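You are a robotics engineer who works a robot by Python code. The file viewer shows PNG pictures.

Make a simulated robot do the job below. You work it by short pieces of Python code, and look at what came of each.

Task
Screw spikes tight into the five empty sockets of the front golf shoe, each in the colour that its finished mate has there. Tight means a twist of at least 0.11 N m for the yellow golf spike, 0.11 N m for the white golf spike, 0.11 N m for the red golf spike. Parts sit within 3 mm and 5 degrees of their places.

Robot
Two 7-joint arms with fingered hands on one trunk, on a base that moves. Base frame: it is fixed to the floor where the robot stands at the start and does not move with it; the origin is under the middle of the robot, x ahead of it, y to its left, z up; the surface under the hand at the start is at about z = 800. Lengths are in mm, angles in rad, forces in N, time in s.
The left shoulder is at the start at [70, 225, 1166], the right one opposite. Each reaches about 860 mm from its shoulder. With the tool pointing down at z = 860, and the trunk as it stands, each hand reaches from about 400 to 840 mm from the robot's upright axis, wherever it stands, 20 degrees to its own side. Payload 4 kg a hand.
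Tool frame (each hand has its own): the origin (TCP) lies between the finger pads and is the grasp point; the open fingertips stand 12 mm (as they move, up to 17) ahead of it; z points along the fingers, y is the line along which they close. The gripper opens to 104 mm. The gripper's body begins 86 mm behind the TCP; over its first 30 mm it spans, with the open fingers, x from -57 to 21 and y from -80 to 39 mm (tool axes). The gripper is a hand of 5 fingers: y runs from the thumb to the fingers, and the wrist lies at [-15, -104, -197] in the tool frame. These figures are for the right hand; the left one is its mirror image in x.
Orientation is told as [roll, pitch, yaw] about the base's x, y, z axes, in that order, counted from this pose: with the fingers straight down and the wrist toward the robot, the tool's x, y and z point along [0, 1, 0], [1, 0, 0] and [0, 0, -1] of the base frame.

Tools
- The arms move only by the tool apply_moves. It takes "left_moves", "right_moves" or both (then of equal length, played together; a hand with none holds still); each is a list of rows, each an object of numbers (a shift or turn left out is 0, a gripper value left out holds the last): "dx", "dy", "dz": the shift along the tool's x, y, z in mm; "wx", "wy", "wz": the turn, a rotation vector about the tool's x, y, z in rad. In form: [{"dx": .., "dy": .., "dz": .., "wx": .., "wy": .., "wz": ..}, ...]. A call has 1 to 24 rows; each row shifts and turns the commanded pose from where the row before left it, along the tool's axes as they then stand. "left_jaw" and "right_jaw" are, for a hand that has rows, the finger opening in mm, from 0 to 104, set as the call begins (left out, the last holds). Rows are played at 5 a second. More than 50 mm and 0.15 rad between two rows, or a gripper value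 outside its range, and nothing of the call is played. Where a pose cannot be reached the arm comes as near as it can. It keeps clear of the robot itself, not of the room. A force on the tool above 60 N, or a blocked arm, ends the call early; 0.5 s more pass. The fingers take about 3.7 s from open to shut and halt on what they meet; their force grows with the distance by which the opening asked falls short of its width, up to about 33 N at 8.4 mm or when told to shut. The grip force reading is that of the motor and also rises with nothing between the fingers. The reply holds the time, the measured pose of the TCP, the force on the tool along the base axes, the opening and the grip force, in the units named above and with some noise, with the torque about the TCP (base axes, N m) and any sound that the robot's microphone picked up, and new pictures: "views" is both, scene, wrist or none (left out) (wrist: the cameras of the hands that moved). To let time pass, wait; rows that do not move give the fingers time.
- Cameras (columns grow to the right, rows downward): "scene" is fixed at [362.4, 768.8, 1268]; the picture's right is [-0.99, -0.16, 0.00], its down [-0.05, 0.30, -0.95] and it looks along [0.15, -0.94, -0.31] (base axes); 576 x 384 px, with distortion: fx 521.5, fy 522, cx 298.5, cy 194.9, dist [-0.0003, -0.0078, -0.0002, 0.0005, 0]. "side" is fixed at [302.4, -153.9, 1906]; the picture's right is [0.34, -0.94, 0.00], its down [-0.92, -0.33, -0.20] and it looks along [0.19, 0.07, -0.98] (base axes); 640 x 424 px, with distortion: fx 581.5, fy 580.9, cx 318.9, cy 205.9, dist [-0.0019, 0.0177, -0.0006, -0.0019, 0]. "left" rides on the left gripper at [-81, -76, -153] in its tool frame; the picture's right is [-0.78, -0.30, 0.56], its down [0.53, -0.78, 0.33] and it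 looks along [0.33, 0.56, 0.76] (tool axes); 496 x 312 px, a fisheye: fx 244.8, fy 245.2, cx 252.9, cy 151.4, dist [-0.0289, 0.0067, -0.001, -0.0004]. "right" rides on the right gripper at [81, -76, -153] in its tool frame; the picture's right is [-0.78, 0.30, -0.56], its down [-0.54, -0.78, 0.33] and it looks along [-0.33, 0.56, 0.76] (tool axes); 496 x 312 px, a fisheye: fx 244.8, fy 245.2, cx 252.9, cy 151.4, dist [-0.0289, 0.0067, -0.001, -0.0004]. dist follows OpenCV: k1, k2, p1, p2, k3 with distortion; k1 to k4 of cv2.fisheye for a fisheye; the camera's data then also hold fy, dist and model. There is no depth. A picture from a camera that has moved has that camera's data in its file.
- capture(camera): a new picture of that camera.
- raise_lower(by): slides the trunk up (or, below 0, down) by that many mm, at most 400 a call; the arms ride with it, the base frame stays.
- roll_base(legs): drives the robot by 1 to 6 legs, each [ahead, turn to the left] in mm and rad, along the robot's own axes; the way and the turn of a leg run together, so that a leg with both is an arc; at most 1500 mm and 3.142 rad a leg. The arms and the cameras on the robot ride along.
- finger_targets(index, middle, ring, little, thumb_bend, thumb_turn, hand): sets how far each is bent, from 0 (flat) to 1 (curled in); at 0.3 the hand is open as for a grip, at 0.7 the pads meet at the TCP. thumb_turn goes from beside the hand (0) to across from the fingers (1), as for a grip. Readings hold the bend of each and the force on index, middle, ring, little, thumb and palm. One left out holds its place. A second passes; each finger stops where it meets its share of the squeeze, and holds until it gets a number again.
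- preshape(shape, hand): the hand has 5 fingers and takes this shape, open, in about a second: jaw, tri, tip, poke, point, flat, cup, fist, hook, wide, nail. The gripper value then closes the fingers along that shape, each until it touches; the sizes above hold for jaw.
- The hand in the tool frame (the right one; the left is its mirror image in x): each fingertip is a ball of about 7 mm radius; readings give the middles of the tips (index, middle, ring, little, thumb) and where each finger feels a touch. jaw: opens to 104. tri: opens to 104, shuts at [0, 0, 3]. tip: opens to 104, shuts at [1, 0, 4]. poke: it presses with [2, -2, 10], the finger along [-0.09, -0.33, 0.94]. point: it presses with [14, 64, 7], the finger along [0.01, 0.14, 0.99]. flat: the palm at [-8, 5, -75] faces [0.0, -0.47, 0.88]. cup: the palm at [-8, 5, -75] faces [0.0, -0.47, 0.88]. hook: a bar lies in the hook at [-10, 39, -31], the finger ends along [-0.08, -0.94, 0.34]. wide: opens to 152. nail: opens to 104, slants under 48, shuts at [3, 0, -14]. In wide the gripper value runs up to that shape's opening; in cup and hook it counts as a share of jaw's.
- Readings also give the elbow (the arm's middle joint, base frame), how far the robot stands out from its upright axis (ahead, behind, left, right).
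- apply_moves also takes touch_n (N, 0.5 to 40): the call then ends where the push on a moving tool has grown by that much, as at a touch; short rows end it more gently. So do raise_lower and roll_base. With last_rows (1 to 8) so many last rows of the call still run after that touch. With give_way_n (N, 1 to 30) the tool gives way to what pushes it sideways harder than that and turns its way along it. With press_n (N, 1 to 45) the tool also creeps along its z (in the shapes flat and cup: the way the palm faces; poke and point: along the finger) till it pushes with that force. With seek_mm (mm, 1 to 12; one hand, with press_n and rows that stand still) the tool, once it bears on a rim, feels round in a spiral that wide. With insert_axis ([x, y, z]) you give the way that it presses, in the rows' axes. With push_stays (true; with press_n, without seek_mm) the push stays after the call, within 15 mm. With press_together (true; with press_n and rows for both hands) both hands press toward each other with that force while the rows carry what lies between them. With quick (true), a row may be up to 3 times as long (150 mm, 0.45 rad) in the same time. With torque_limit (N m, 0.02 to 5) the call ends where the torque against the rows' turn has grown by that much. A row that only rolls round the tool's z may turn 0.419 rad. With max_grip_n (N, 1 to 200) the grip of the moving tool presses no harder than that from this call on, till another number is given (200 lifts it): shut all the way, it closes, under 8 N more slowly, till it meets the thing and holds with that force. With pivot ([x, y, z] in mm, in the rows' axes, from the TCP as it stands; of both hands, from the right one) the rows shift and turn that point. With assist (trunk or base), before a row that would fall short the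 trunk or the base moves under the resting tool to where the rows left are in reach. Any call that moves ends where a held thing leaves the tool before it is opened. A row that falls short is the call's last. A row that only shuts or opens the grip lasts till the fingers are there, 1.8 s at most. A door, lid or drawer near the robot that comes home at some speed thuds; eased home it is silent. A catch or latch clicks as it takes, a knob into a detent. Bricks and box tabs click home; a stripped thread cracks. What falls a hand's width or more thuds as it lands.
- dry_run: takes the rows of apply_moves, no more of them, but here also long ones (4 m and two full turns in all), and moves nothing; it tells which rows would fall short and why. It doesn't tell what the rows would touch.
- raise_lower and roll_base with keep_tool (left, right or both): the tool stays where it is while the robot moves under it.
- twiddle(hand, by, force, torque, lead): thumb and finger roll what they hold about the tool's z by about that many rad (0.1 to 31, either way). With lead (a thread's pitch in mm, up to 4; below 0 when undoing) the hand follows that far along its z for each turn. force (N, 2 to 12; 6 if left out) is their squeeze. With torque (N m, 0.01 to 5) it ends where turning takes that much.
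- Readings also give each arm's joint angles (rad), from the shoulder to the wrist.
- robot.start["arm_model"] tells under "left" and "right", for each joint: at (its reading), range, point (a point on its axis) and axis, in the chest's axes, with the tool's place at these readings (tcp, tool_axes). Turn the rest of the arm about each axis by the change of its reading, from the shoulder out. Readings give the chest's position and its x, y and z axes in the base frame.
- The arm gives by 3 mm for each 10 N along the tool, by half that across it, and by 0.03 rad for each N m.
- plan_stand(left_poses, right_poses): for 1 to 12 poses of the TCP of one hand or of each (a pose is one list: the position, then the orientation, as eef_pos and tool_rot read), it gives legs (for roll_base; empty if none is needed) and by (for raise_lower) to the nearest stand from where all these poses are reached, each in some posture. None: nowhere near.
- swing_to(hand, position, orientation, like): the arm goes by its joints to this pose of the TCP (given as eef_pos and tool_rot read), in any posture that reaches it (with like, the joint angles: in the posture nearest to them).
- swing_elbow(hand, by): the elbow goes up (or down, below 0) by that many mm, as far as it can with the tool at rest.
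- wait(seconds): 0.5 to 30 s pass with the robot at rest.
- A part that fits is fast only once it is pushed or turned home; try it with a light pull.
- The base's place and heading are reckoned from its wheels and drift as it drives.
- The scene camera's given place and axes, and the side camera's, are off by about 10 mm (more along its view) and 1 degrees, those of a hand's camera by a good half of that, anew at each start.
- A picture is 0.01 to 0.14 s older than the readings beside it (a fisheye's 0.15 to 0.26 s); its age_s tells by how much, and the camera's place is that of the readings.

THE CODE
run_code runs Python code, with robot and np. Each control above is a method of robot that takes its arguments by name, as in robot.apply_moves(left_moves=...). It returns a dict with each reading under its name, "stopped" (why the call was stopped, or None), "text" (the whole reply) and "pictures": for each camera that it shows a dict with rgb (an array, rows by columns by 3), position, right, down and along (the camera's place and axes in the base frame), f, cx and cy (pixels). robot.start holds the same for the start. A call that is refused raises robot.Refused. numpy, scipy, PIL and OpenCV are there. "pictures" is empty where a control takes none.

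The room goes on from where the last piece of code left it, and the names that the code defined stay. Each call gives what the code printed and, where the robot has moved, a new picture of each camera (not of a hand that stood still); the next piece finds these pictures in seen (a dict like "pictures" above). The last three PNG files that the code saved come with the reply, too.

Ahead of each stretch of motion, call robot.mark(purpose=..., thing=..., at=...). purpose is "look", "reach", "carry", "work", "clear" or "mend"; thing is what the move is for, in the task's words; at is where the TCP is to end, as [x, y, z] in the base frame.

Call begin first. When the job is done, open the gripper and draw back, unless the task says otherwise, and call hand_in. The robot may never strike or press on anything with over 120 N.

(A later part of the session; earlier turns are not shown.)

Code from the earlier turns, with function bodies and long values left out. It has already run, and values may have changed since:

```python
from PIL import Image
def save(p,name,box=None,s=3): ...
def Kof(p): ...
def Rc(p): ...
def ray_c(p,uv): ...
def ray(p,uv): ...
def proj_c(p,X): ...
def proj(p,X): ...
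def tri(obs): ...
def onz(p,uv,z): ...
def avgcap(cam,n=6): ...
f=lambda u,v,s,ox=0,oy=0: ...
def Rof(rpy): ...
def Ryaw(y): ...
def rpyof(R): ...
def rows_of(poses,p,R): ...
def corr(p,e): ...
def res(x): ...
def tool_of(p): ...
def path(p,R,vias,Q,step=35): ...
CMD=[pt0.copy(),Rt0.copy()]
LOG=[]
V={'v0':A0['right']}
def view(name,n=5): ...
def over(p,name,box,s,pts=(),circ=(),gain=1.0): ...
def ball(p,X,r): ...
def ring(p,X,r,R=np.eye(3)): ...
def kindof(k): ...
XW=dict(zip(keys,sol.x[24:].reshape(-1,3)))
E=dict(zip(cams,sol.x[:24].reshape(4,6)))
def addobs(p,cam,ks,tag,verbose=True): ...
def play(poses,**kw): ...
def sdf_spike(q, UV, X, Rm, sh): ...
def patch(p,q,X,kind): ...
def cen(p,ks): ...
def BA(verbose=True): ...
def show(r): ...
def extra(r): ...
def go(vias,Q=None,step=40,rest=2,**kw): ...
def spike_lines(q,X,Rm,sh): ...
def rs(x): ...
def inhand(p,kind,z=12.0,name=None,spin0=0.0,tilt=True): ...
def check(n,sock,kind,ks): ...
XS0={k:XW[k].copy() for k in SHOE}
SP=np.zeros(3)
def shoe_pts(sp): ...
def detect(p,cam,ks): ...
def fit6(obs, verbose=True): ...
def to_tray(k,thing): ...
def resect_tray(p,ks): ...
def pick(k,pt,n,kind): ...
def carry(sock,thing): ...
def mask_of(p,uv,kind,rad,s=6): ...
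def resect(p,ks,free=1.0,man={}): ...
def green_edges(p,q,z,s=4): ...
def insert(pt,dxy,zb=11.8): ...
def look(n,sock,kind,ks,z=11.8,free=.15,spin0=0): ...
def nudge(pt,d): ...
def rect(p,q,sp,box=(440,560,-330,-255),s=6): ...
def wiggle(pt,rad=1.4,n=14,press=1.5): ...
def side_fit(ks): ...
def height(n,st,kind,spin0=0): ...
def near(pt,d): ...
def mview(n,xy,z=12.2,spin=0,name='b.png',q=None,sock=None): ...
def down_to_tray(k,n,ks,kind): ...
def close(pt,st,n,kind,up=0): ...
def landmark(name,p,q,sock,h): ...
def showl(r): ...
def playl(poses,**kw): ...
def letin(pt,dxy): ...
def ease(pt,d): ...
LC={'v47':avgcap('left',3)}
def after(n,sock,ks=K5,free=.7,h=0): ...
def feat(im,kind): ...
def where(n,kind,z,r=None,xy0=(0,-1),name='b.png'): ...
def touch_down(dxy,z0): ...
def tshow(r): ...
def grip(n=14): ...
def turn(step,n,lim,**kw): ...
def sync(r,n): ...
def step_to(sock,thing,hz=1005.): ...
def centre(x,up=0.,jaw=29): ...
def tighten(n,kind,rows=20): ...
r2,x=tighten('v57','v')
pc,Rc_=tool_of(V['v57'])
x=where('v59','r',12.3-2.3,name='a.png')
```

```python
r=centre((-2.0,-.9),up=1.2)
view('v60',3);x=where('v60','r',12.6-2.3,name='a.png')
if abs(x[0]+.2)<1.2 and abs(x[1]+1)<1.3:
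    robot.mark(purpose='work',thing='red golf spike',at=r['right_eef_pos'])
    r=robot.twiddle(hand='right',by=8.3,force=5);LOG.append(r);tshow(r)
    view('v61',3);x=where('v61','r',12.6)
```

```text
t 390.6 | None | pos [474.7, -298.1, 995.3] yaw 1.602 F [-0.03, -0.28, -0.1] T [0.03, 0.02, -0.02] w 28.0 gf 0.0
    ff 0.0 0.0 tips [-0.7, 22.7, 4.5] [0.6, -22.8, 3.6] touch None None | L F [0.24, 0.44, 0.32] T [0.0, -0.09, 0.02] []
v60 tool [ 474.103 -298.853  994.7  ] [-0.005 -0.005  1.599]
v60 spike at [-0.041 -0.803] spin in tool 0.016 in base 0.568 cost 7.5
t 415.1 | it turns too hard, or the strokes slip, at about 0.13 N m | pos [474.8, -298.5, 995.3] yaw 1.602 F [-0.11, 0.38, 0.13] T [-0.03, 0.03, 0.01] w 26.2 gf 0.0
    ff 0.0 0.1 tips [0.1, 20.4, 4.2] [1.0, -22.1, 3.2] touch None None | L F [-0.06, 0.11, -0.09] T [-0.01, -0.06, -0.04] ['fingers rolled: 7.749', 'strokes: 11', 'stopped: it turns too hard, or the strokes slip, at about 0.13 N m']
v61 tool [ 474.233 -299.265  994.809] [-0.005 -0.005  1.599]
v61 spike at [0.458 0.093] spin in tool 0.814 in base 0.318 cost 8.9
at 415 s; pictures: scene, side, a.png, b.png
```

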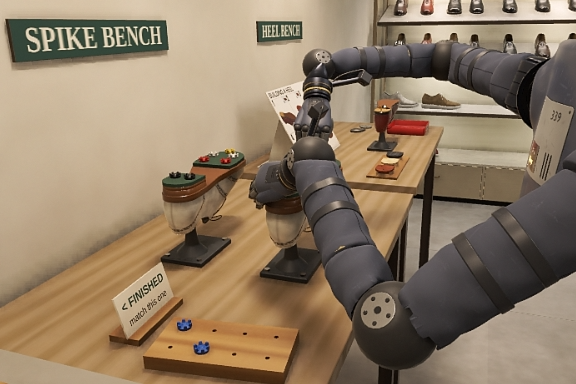

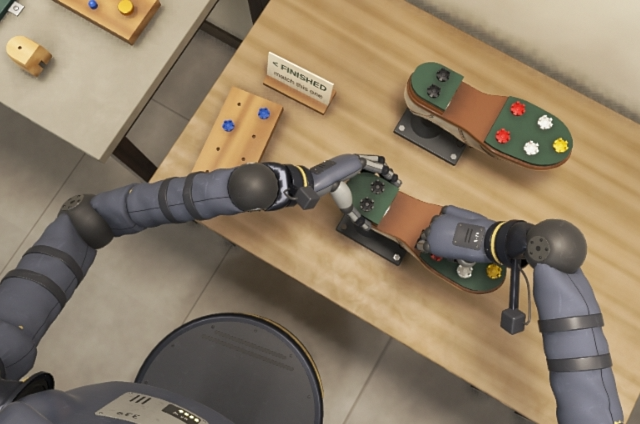

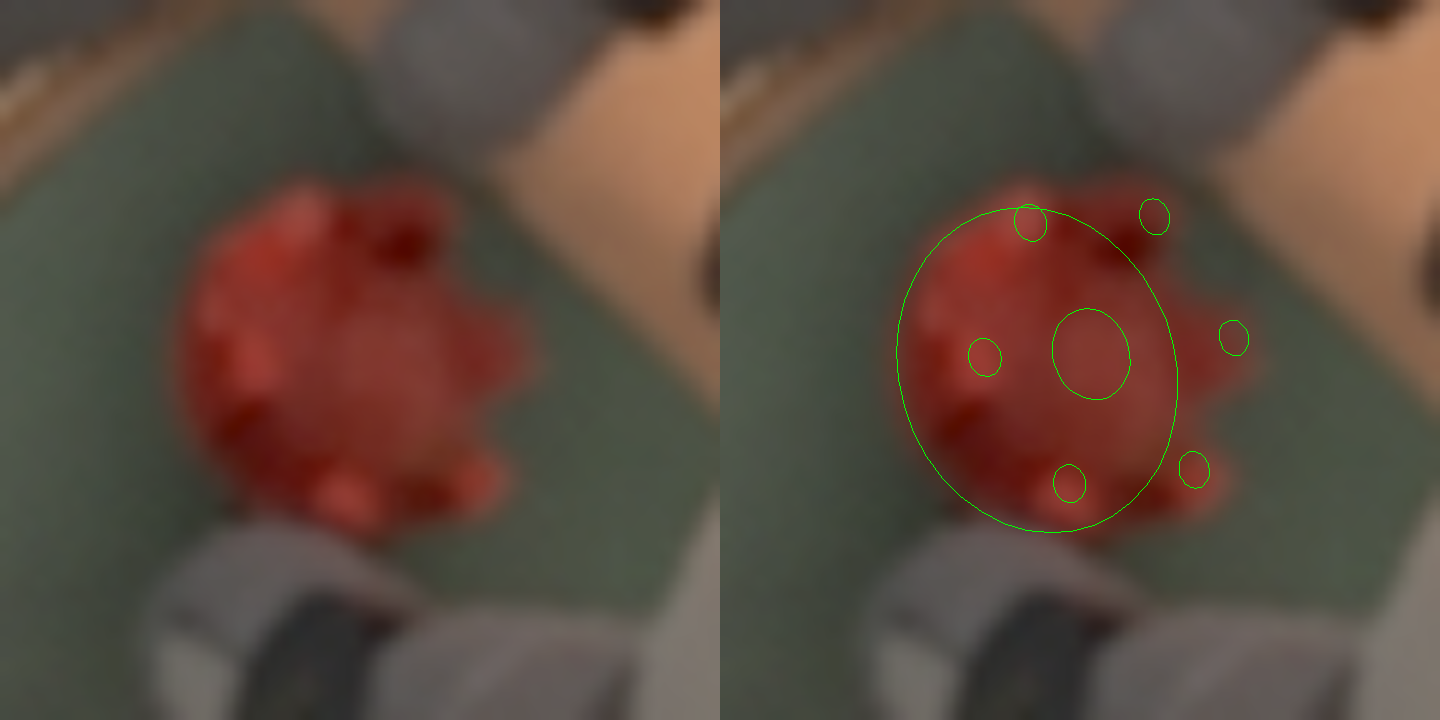

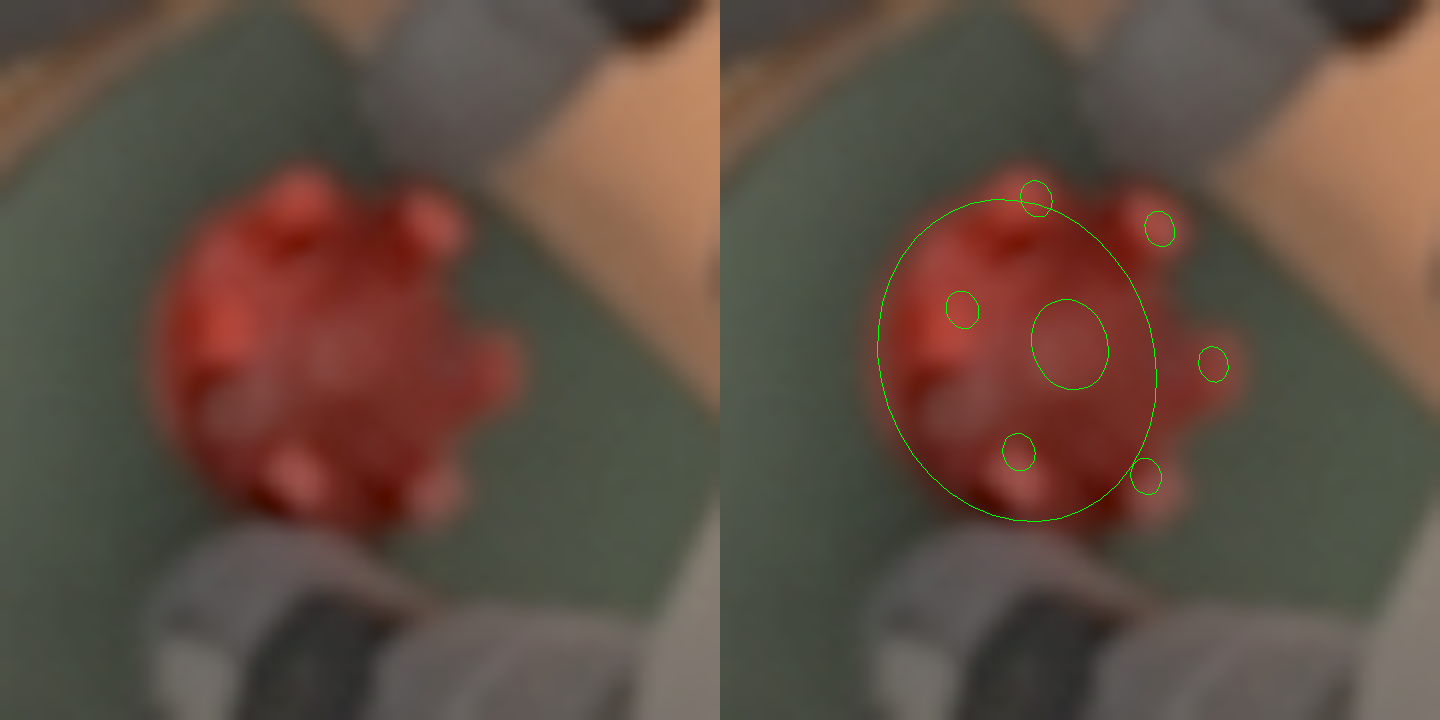

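```python
def blob(p,uv,kind,rad):
    m=mask_of(p,np.array(uv,float),kind,rad);return mask_of(p,m[0],kind,rad)[0]
for n in('v59','v60','v61'):
    p=V[n];q0=corr(p,E['right']);pt,Rt=tool_of(p);out=[]
    for uv,kind,rad,h in(((214,257),'w',16.5,4.8),((266,292),'w',14,6.8),((249,205),'R',13.5,4.8)):
        c=blob(p,uv,kind,rad);o,d=ray(q0,c);o=Rt.T@(o-pt);d=Rt.T@d;z=(11.5 if n=='v59' else 12.7)-h;out.append((o+d*(z-o[2])/d[2])[:2])
    a,b,c=out;e=(b-a)/np.linalg.norm(b-a);nn=np.array([e[1],-e[0]])
    print(n,a,b,c,'Wn-Wf',np.linalg.norm(b-a).round(2),'red along/across',((c-a)@e).round(2),((c-a)@nn).round(2))
a,b,c=[XS0[k][:2] for k in('sWn','sWf','sRn')];e=(b-a)/np.linalg.norm(b-a);print('true',np.linalg.norm(b-a),(c-a)@e,(c-a)@[-e[1],e[0]])
LC['v61']=avgcap('left',3)
Image.fromarray(np.hstack([over(LC[k],None,(340,120,450,220),7,gain=1.5) for k in('v55','v61')])).save('a.png')
Image.fromarray(np.hstack([over(V[k],None,(170,160,300,312),6,gain=1.5) for k in('v60','v61')])).save('b.png')
```

```text
v59 [ 11.236 -50.189] [-40.412 -62.036] [-2.092 -0.805] Wn-Wf 52.99 red along/across 1.95 51.11
v60 [ 12.661 -50.034] [-39.318 -61.797] [-0.363 -0.558] Wn-Wf 53.29 red along/across 1.78 51.13
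v61 [ 13.972 -49.653] [-38.198 -61.847] [ 1.185 -0.768] Wn-Wf 53.58 red along/across 1.33 50.51
true 52.00421245679617 1.440660668792868 50.36919340775181
at 415 s; pictures: a.png, b.png
```

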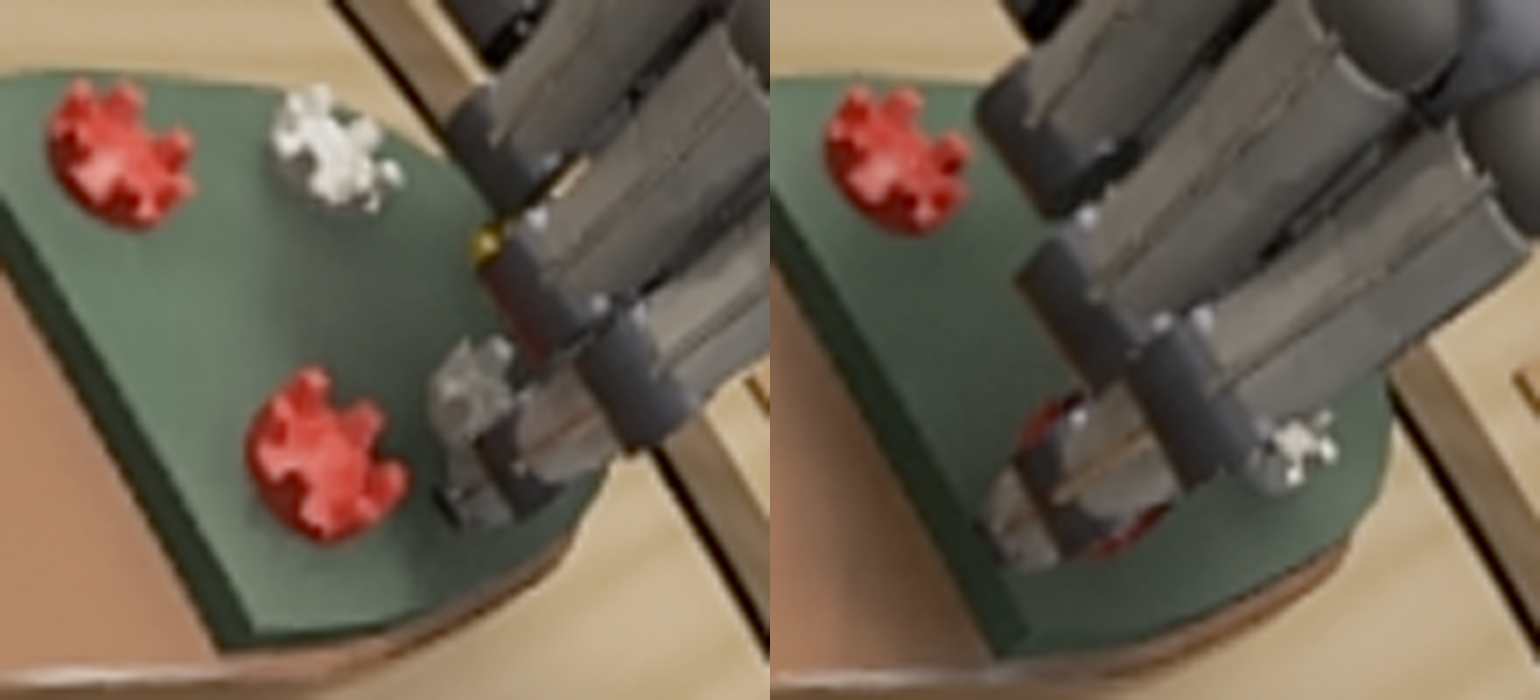

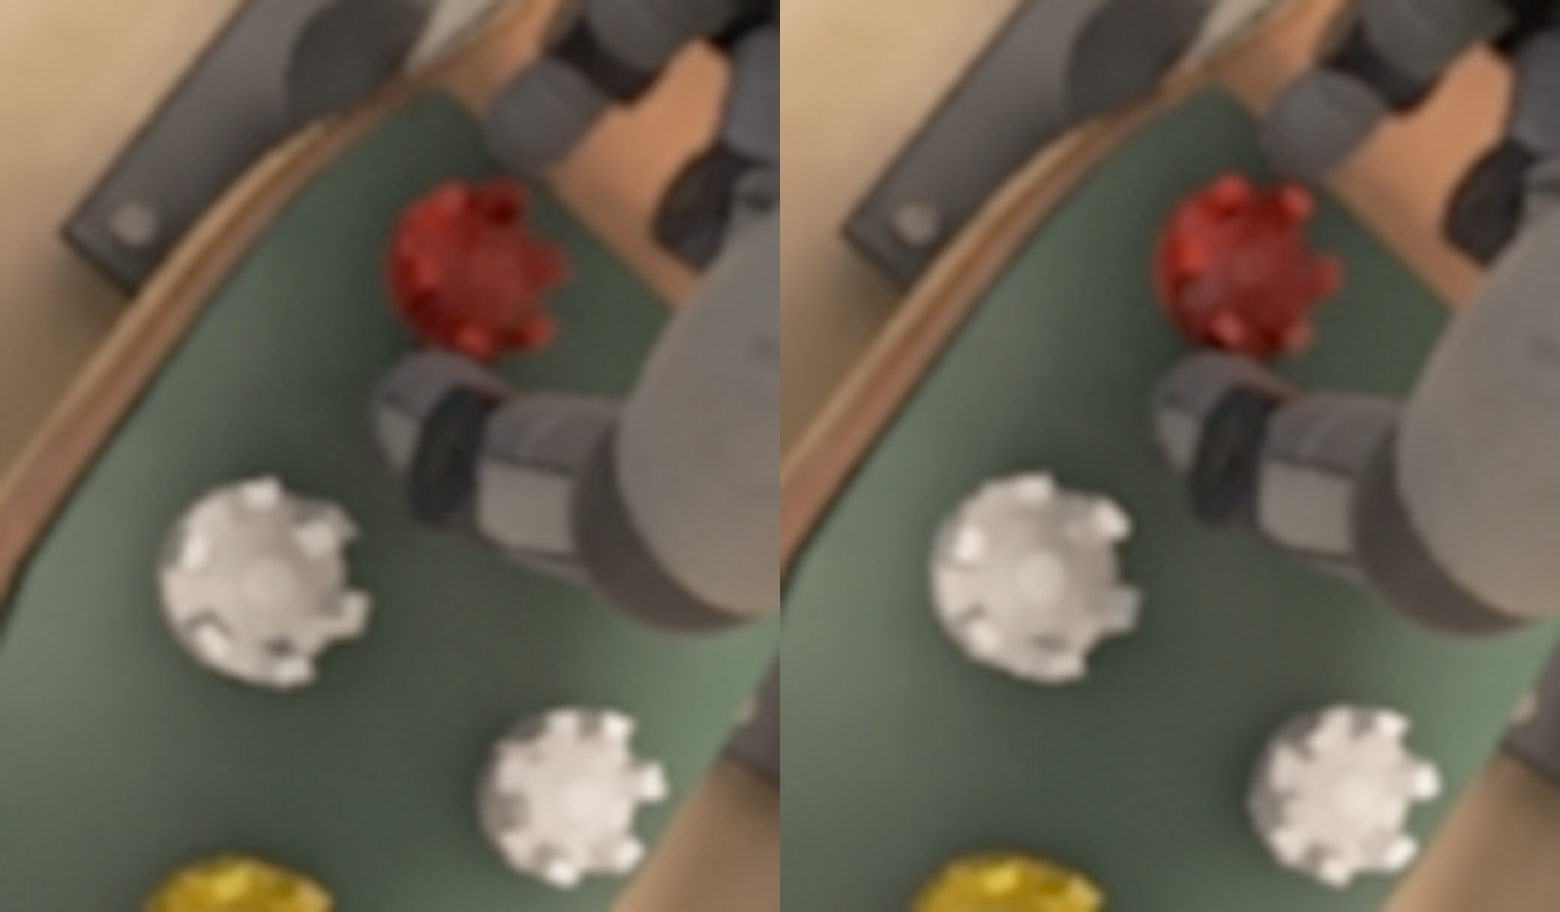

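```python
def tighten(n,kind,d=(0,0,0),rows=20):
    r=robot.apply_moves(right_moves=[dict(dx=float(d[0]),dy=float(d[1]),dz=float(d[2]))]+[{}]*6,right_jaw=0,max_grip_n=14);LOG.append(r);tshow(r);r2=r
    if r['right_gripper_width']>13:
        r=turn(.03,rows,.15)
        r2=robot.wait(seconds=.5);LOG.append(r2);tshow(r2)
    view(n,3);x=where(n,kind,12.3);return r2,x
r2,x=tighten('v62','r',d=(.8,.7,.6))
```

```text
t 416.9 | None | pos [474.4, -297.8, 995.2] yaw 1.602 F [1.78, 0.14, 0.43] T [0.01, 0.01, -0.01] w 16.3 gf 13.4
    ff 13.5 13.4 tips [0.9, 13.7, 4.0] [0.3, -16.7, 2.3] touch [0.5, 9.1, 4.0] [-0.5, -11.9, 4.0] | L F [-0.82, -0.85, 0.0] T [0.0, -0.05, -0.01] []
t 421.5 | stopped in row 13 (right hand): the torque grew by the amount asked; the commanded pose is now the measured one | pos [475.4, -297.4, 996.4] yaw 1.232 F [2.1, -1.6, 1.9] T [-0.04, 0.02, 0.12] w 15.8 gf 4.6
    ff 10.8 11.8 tips [0.9, 13.3, 4.4] [0.3, -16.7, 2.3] touch [1.5, 9.8, 6.7] [2.2, -13.3, 4.8] | L F [0.0, -0.7, 0.9] T [-0.01, -0.02, -0.12] []
t 422.0 | None | pos [475.2, -297.3, 996.2] yaw 1.231 F [1.45, -0.23, 2.54] T [-0.02, -0.01, 0.09] w 17.4 gf 5.4
    ff 4.9 5.8 tips [-0.3, 14.9, 4.1] [0.4, -17.5, 3.3] touch [0.4, 9.5, 4.8] [1.3, -13.1, 4.9] | L F [-0.71, -0.25, -0.13] T [0.02, -0.01, -0.11] []
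v62 tool [ 476.758 -298.12   996.356] [-0.002 -0.007  1.231]
v62 spike at [ 3.406 -2.377] spin in tool 0.217 in base 0.401 cost 4.7
at 422 s; pictures: scene, right, side, b.png
```

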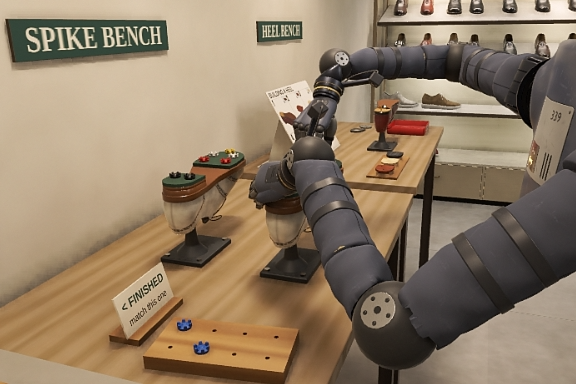

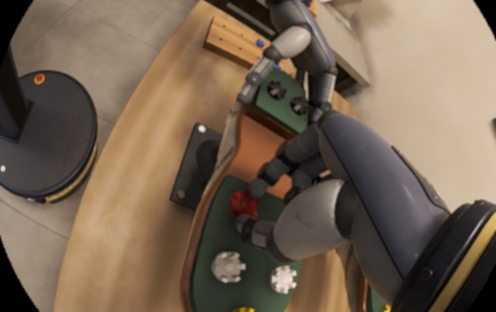

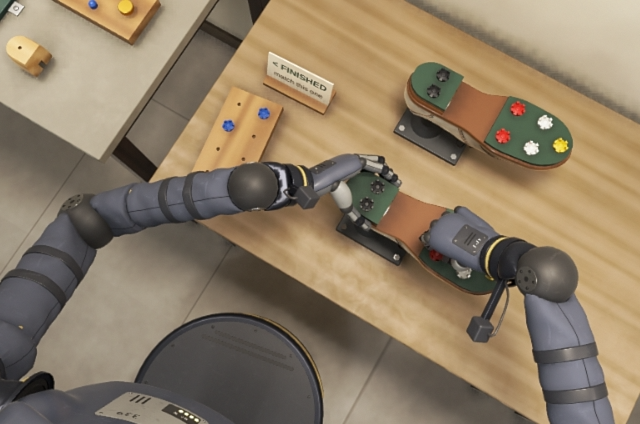

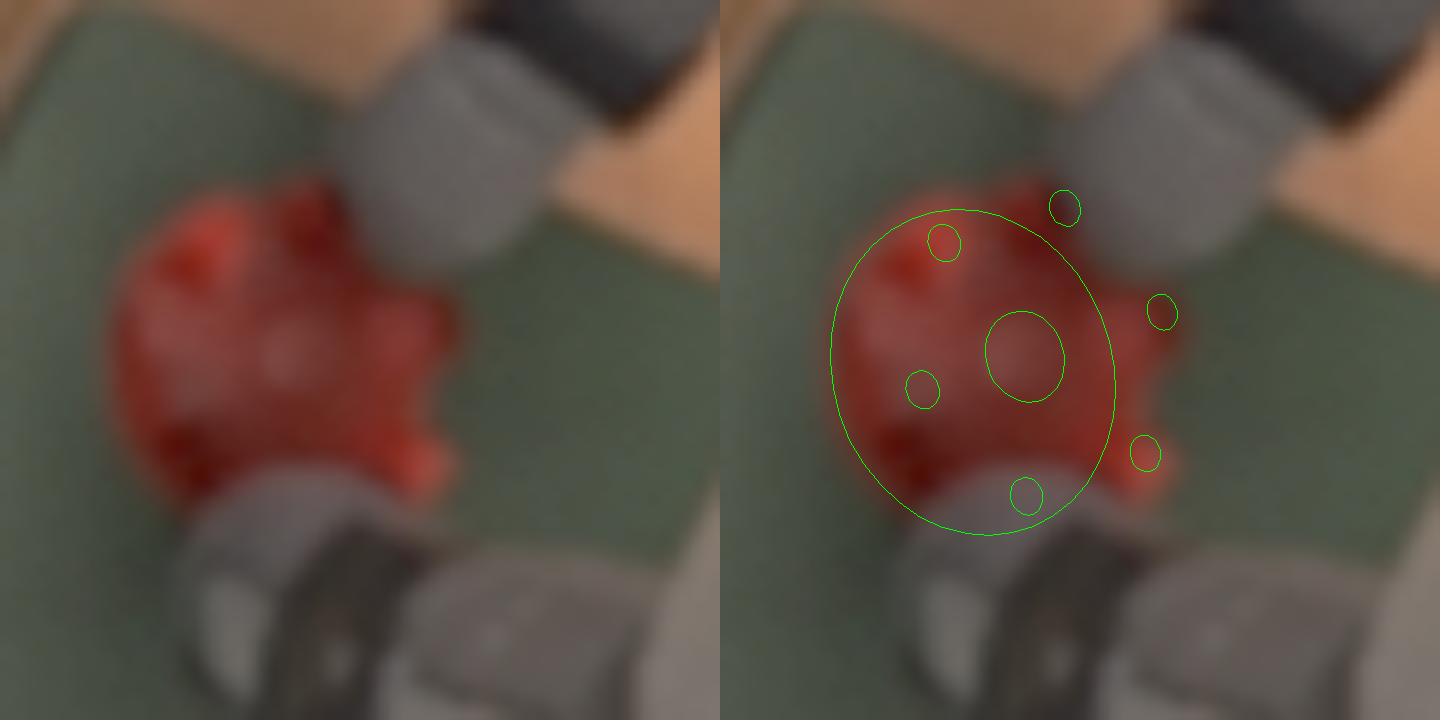

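```python
robot.mark(purpose='mend',thing='red golf spike',at=[473.5,-298.,993.8])
sync(r2,'v62');p=CMD[0].copy();R_=CMD[1];t=p+R_@[2.3,-.4,0];t[2]=996.6;Qb=Ryaw(1.55)
ps=[(p,R_)]*2+path(p,R_,[t],Qb)+[(t-[0,0,z],Qb) for z in np.arange(.6,6,.6)]
r=play(ps,right_jaw=29,touch_n=2)
view('v63',3);x=where('v63','r',11.7)
```

```text
t 425.6 stop stopped in row 12 (right hand): the force on the tool changed by as much as was asked; the commanded pose now lies on the row's line, as far along as the tool got | pos [474.3, -297.1, 993.8] rot [0.0, -0.004, 1.556] F [-0.3, -0.6, 0.7] T [0.0, -0.01, 0.02] w 28.7 gf 0.0
   ff [0.0, 0.0, 0.1, 0.1, 0.7, 0.0] tips [0.2, 20.4, 4.1] [0.0, -22.1, 3.6] elb [199.8, -528.1, 1192.5] chest [-0.1, -0.2, 1161.8]
   >> ["right joints allow a turn about the tool's z of: [0.698, -5.236]", "stopped in row 12 (right hand): the force on the tool changed by as much as was asked; the commanded pose now lies on the row's line, as far along as the tool got"] {'left_touch': [[-9.9, 39.5, 5.1], [12.0, 39.6, 5.3], None, None, [-1.0, -36.0, 5.5]], 'right_touch': [None, None, None, None, [3.5, -26.4, 12.2]]}
v63 tool [ 472.919 -297.474  993.852] [-0.001 -0.006  1.555]
v63 spike at [ 0.298 -1.073] spin in tool 0.86 in base 0.32 cost 9.7
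at 426 s; pictures: scene, right, side, b.png
```

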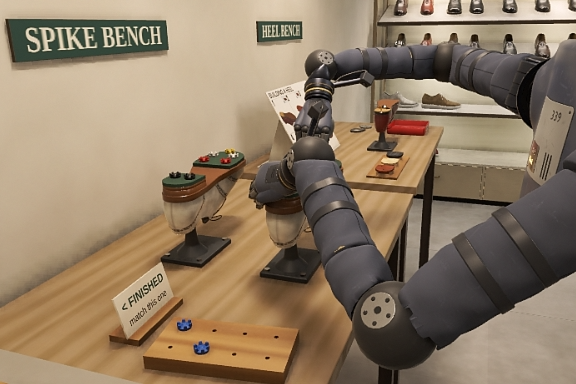

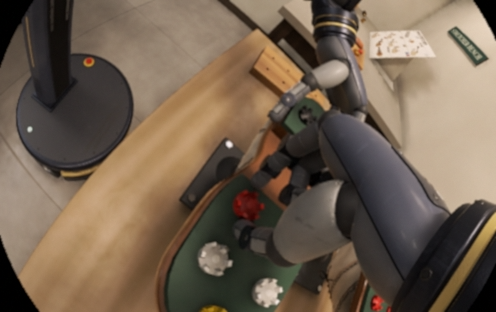

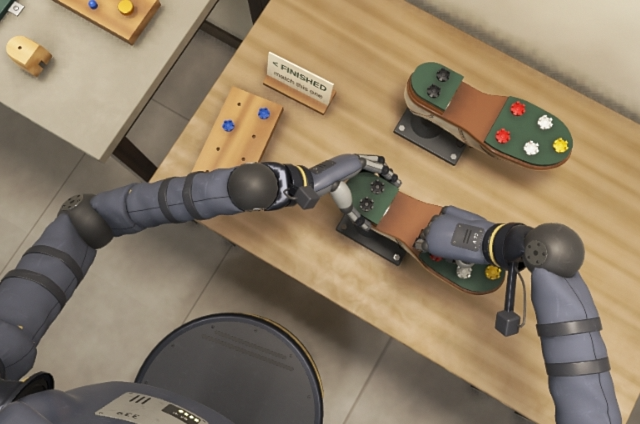

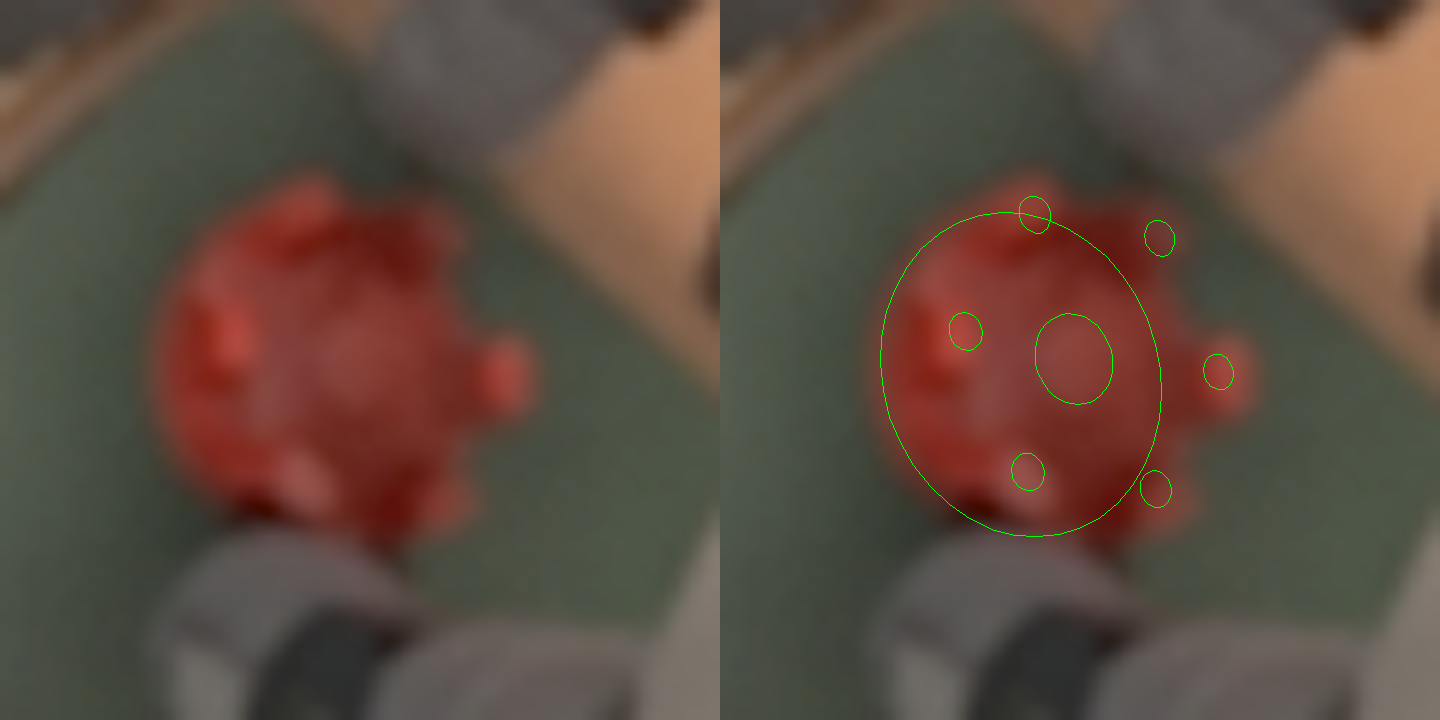

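```python
robot.mark(purpose='work',thing='red golf spike',at=[473.3,-297.5,993.8])
r2,x=tighten('v64','r',d=(.7,-.2,0),rows=17)
```

```text
t 427.7 | None | pos [472.1, -298.5, 995.2] yaw 1.556 F [0.29, -0.5, -0.03] T [0.01, 0.02, -0.01] w 15.2 gf 13.9
    ff 14.4 15.8 tips [-0.1, 13.6, 4.1] [-1.1, -16.3, 3.9] touch [0.2, 10.4, 3.8] [0.5, -11.6, 4.1] | L F [-0.77, 0.08, 0.06] T [-0.04, -0.01, -0.1] []
t 430.7 | stopped in row 9 (right hand): the torque grew by the amount asked; the commanded pose is now the measured one | pos [472.1, -298.0, 995.1] yaw 1.33 F [-1.1, -0.6, 1.2] T [0.01, 0.01, 0.17] w 15.1 gf 14.1
    ff 17.1 17.5 tips [-0.1, 13.6, 4.1] [-2.4, -17.5, 3.0] touch [-1.2, 9.9, 4.0] [-0.4, -13.3, 3.9] | L F [0.3, 0.1, -0.9] T [0.02, -0.04, -0.02] []
t 431.2 | None | pos [472.3, -298.2, 995.1] yaw 1.33 F [-0.66, -0.63, 0.6] T [0.02, 0.03, 0.2] w 15.2 gf 13.7
    ff 16.3 17.8 tips [-0.1, 13.6, 4.1] [-2.4, -17.5, 3.0] touch [-1.1, 9.4, 4.1] [-0.6, -12.8, 3.8] | L F [0.02, 0.07, -0.09] T [0.0, -0.06, -0.09] []
v64 tool [ 471.658 -297.294  992.701] [ 0.003 -0.004  1.334]
v64 spike at [-1.557 -1.03 ] spin in tool 0.02 in base 0.307 cost 4.7
at 431 s; pictures: scene, right, side, b.png
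```

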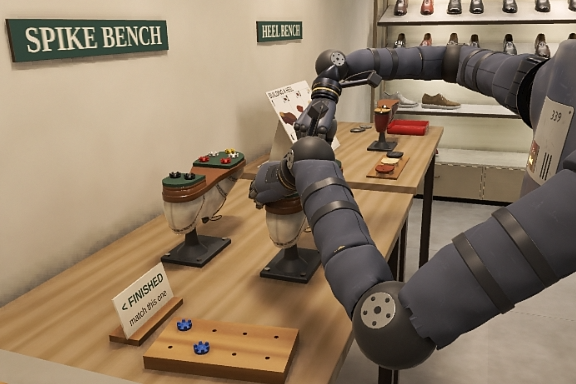

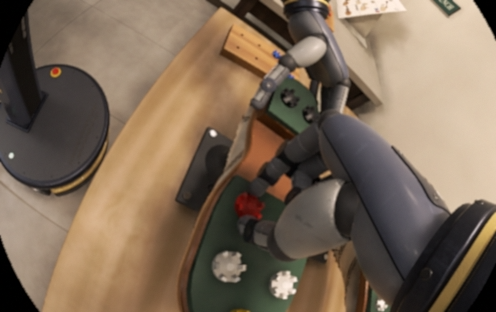

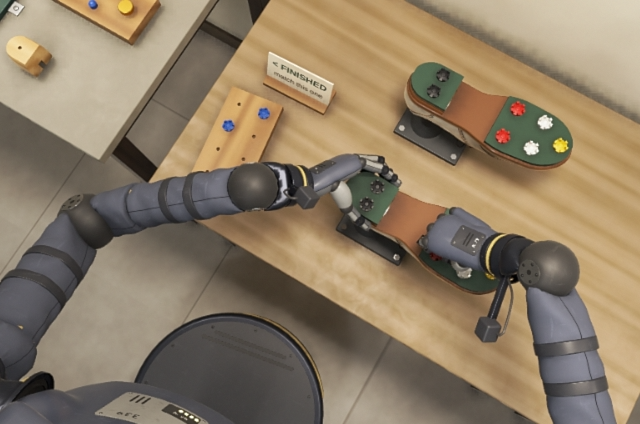

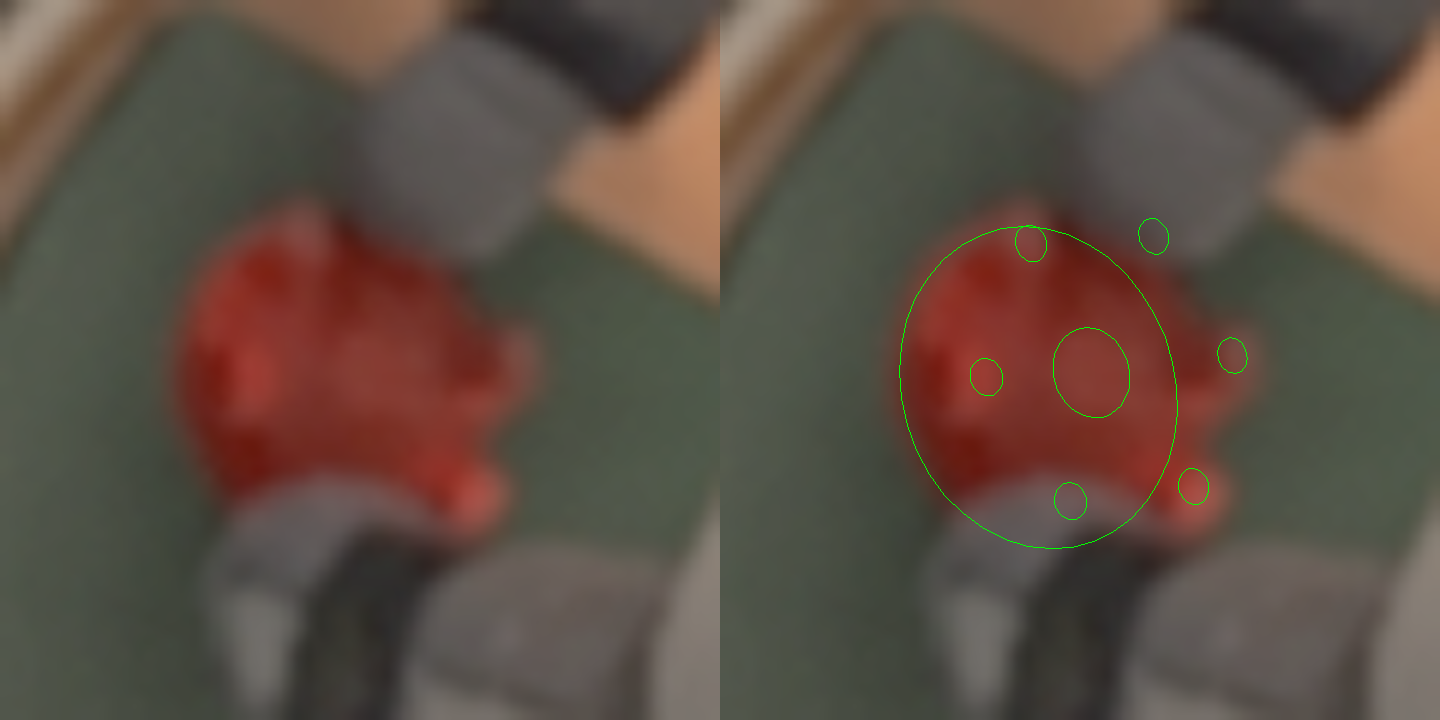

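```python
SP[:]=[.8,1.0,-.022];XW.update(shoe_pts(SP));OFF=np.array([473.2,-299.1,0])-XW['sRn']*[1,1,0];print(OFF)
sync(r2,'v64');r=step_to('sRf','red golf spike')
view('v65',3);zz=(tool_of(V['v65'])[0][2]+r['right_eef_pos'][2])/2-981.8;x=where('v65','r',zz)
r=touch_down((x[0]+.3,x[1]+1.0),zz)
view('v66',3);x=where('v66','r',11.8,name='a.png')
LC['v66']=avgcap('left',3);over(LC['v66'],'c.png',(340,110,470,220),8,gain=1.5);
```

```text
[ 1.503 -1.206  0.   ]
t 434.9 stop None | pos [529.0, -309.6, 1005.4] rot [0.003, -0.006, 1.602] F [-0.1, -0.4, 0.1] T [0.0, 0.02, 0.01] w 29.9 gf 0.0
   ff [0.0, 0.0, 0.1, 0.0, 0.0, 0.1] tips [0.6, 22.3, 3.7] [-0.3, -22.6, 2.5] elb [249.5, -499.3, 1196.8] chest [-0.0, -0.2, 1161.8]
   >> ["right joints allow a turn about the tool's z of: [0.873, -5.061]"] {'left_mean force': [-0.19, 0.33, -0.02], 'left_touch': [[-8.9, 39.8, 4.5], [12.0, 39.3, 4.4], None, None, [-1.1, -35.8, 5.0]], 'right_mean force': [-0.06, -0.24, 0.13]}
v65 tool [ 528.276 -310.532 1003.38 ] [ 0.    -0.004  1.602]
v65 spike at [-0.283  0.037] spin in tool 0.661 in base 0.169 cost 5.7
t 437.3 stop stopped in row 10 (right hand): the force on the tool changed by as much as was asked; the commanded pose now lies on the row's line, as far along as the tool got | pos [527.8, -309.3, 994.4] rot [0.003, -0.004, 1.602] F [-0.5, 0.6, 0.9] T [-0.02, 0.03, 0.0] w 29.9 gf 0.0
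   ff [0.0, 0.1, 0.0, 0.1, 0.9, 0.0] tips [0.6, 22.3, 3.7] [-0.3, -22.6, 2.5] elb [248.7, -498.8, 1190.4] chest [-0.0, -0.2, 1161.8]
   >> ["right joints allow a turn about the tool's z of: [0.873, -5.061]", "stopped in row 10 (right hand): the force on the tool changed by as much as was asked; the commanded pose now lies on the row's line, as far along as the tool got"] {'left_touch': [[-8.9, 39.6, 5.1], [11.9, 39.8, 5.4], None, None, [-1.3, -35.8, 4.9]], 'right_touch': [None, None, None, None, [3.7, -25.4, 11.9]]}
v66 tool [ 527.505 -308.38   993.673] [-0.    -0.004  1.602]
v66 spike at [ 0.042 -1.918] spin in tool 0.598 in base 0.105 cost 9.2
at 437 s; pictures: scene, right, side, b.png, a.png, c.png
```

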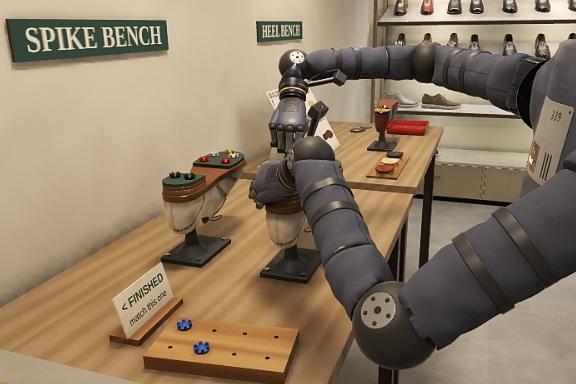

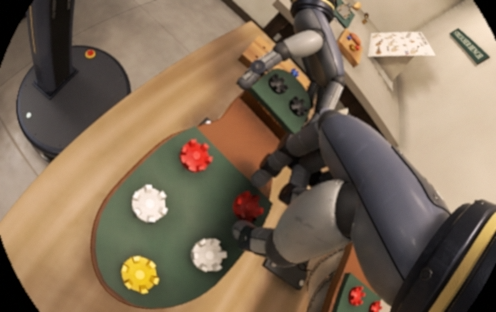

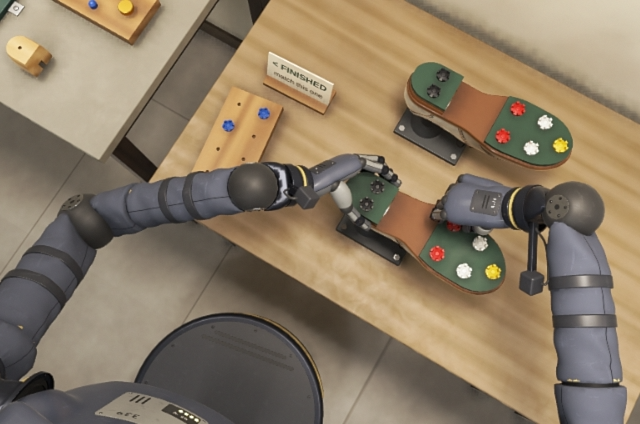

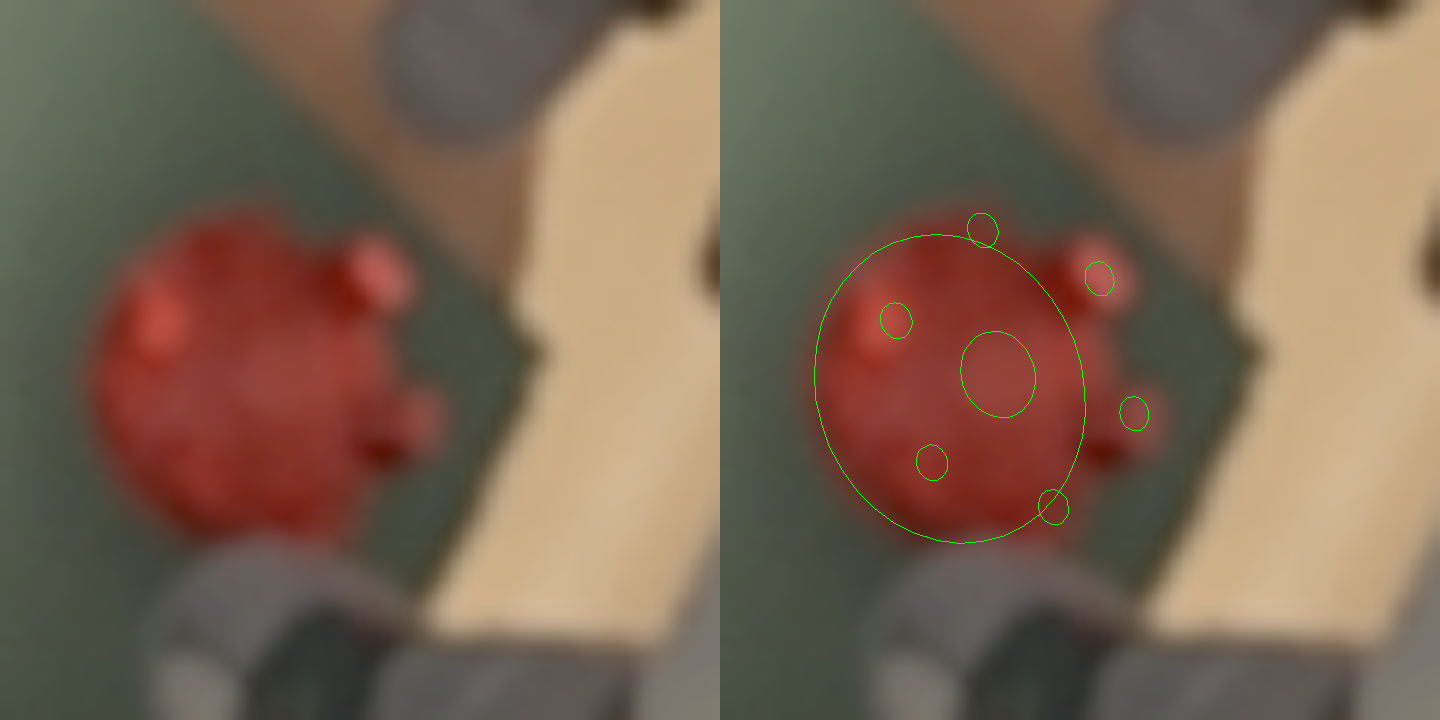

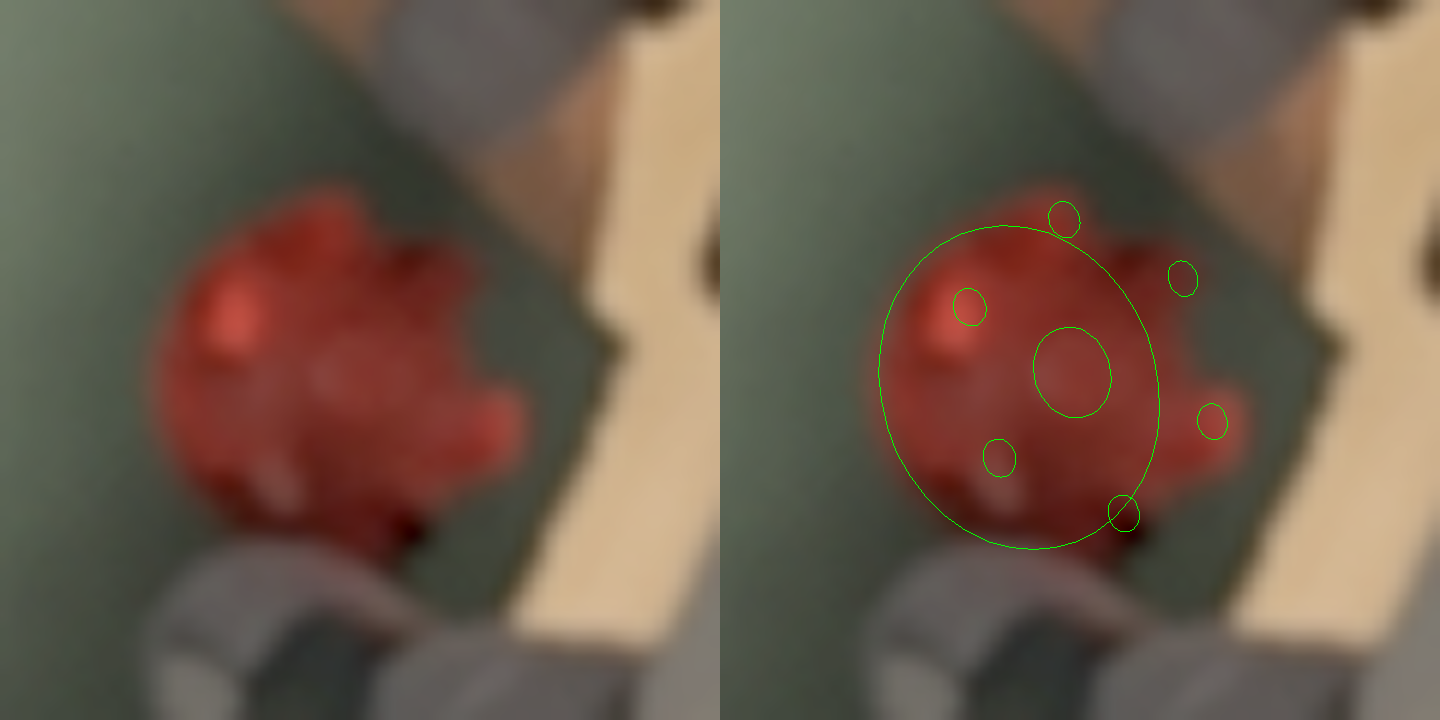

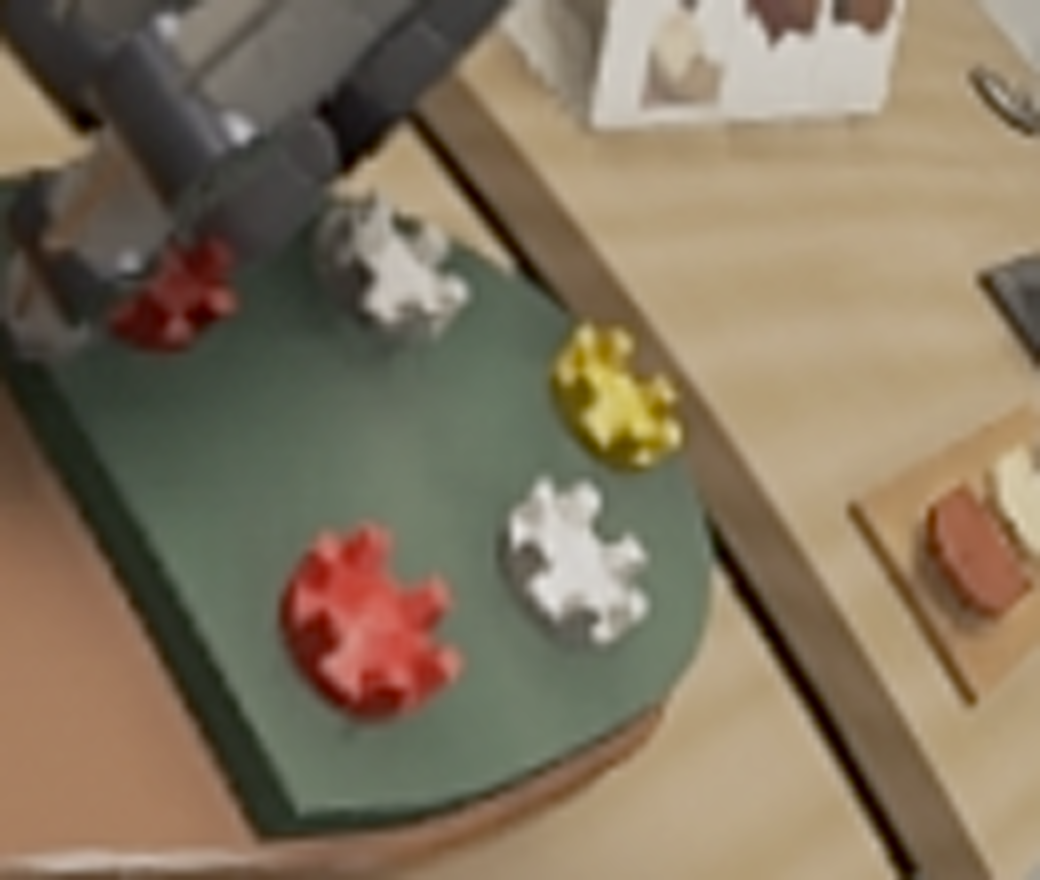

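```python
robot.mark(purpose='work',thing='red golf spike',at=[527.5,-309.,994.])
r2,x=tighten('v67','r',d=(.3,-.9,0),rows=18)
```

```text
t 439.5 | None | pos [527.9, -308.9, 994.8] yaw 1.6 F [0.07, -1.16, 0.54] T [-0.02, -0.04, -0.04] w 18.3 gf 14.2
    ff 11.6 13.5 tips [1.3, 14.2, 2.5] [0.0, -16.5, 3.0] touch [1.1, 9.8, 2.4] [0.5, -13.3, 2.9] | L F [-0.48, 0.71, -0.07] T [-0.01, -0.04, -0.07] []
t 444.0 | stopped in row 13 (right hand): the torque grew by the amount asked; the commanded pose is now the measured one | pos [528.2, -309.1, 994.6] yaw 1.244 F [0.4, 0.0, 1.2] T [0.02, -0.02, 0.13] w 18.3 gf 13.7
    ff 13.5 13.4 tips [1.3, 14.2, 2.5] [0.0, -16.5, 3.0] touch [0.9, 10.3, 3.0] [0.7, -12.4, 2.5] | L F [0.0, -0.3, 0.1] T [0.02, -0.03, -0.08] []
t 444.5 | None | pos [528.2, -309.1, 994.6] yaw 1.244 F [0.93, -0.16, 0.7] T [-0.01, -0.01, 0.16] w 18.3 gf 13.6
    ff 13.5 13.6 tips [1.3, 14.2, 2.5] [0.0, -16.5, 3.0] touch [0.8, 9.6, 2.5] [-0.2, -12.1, 3.3] | L F [0.42, 0.38, 0.12] T [-0.01, -0.03, -0.07] []
v67 tool [ 527.587 -309.918  994.286] [ 0.004 -0.002  1.243]
v67 spike at [-0.667 -1.176] spin in tool 0.877 in base 0.026 cost 4.8
at 444 s; pictures: scene, right, side, b.png
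```

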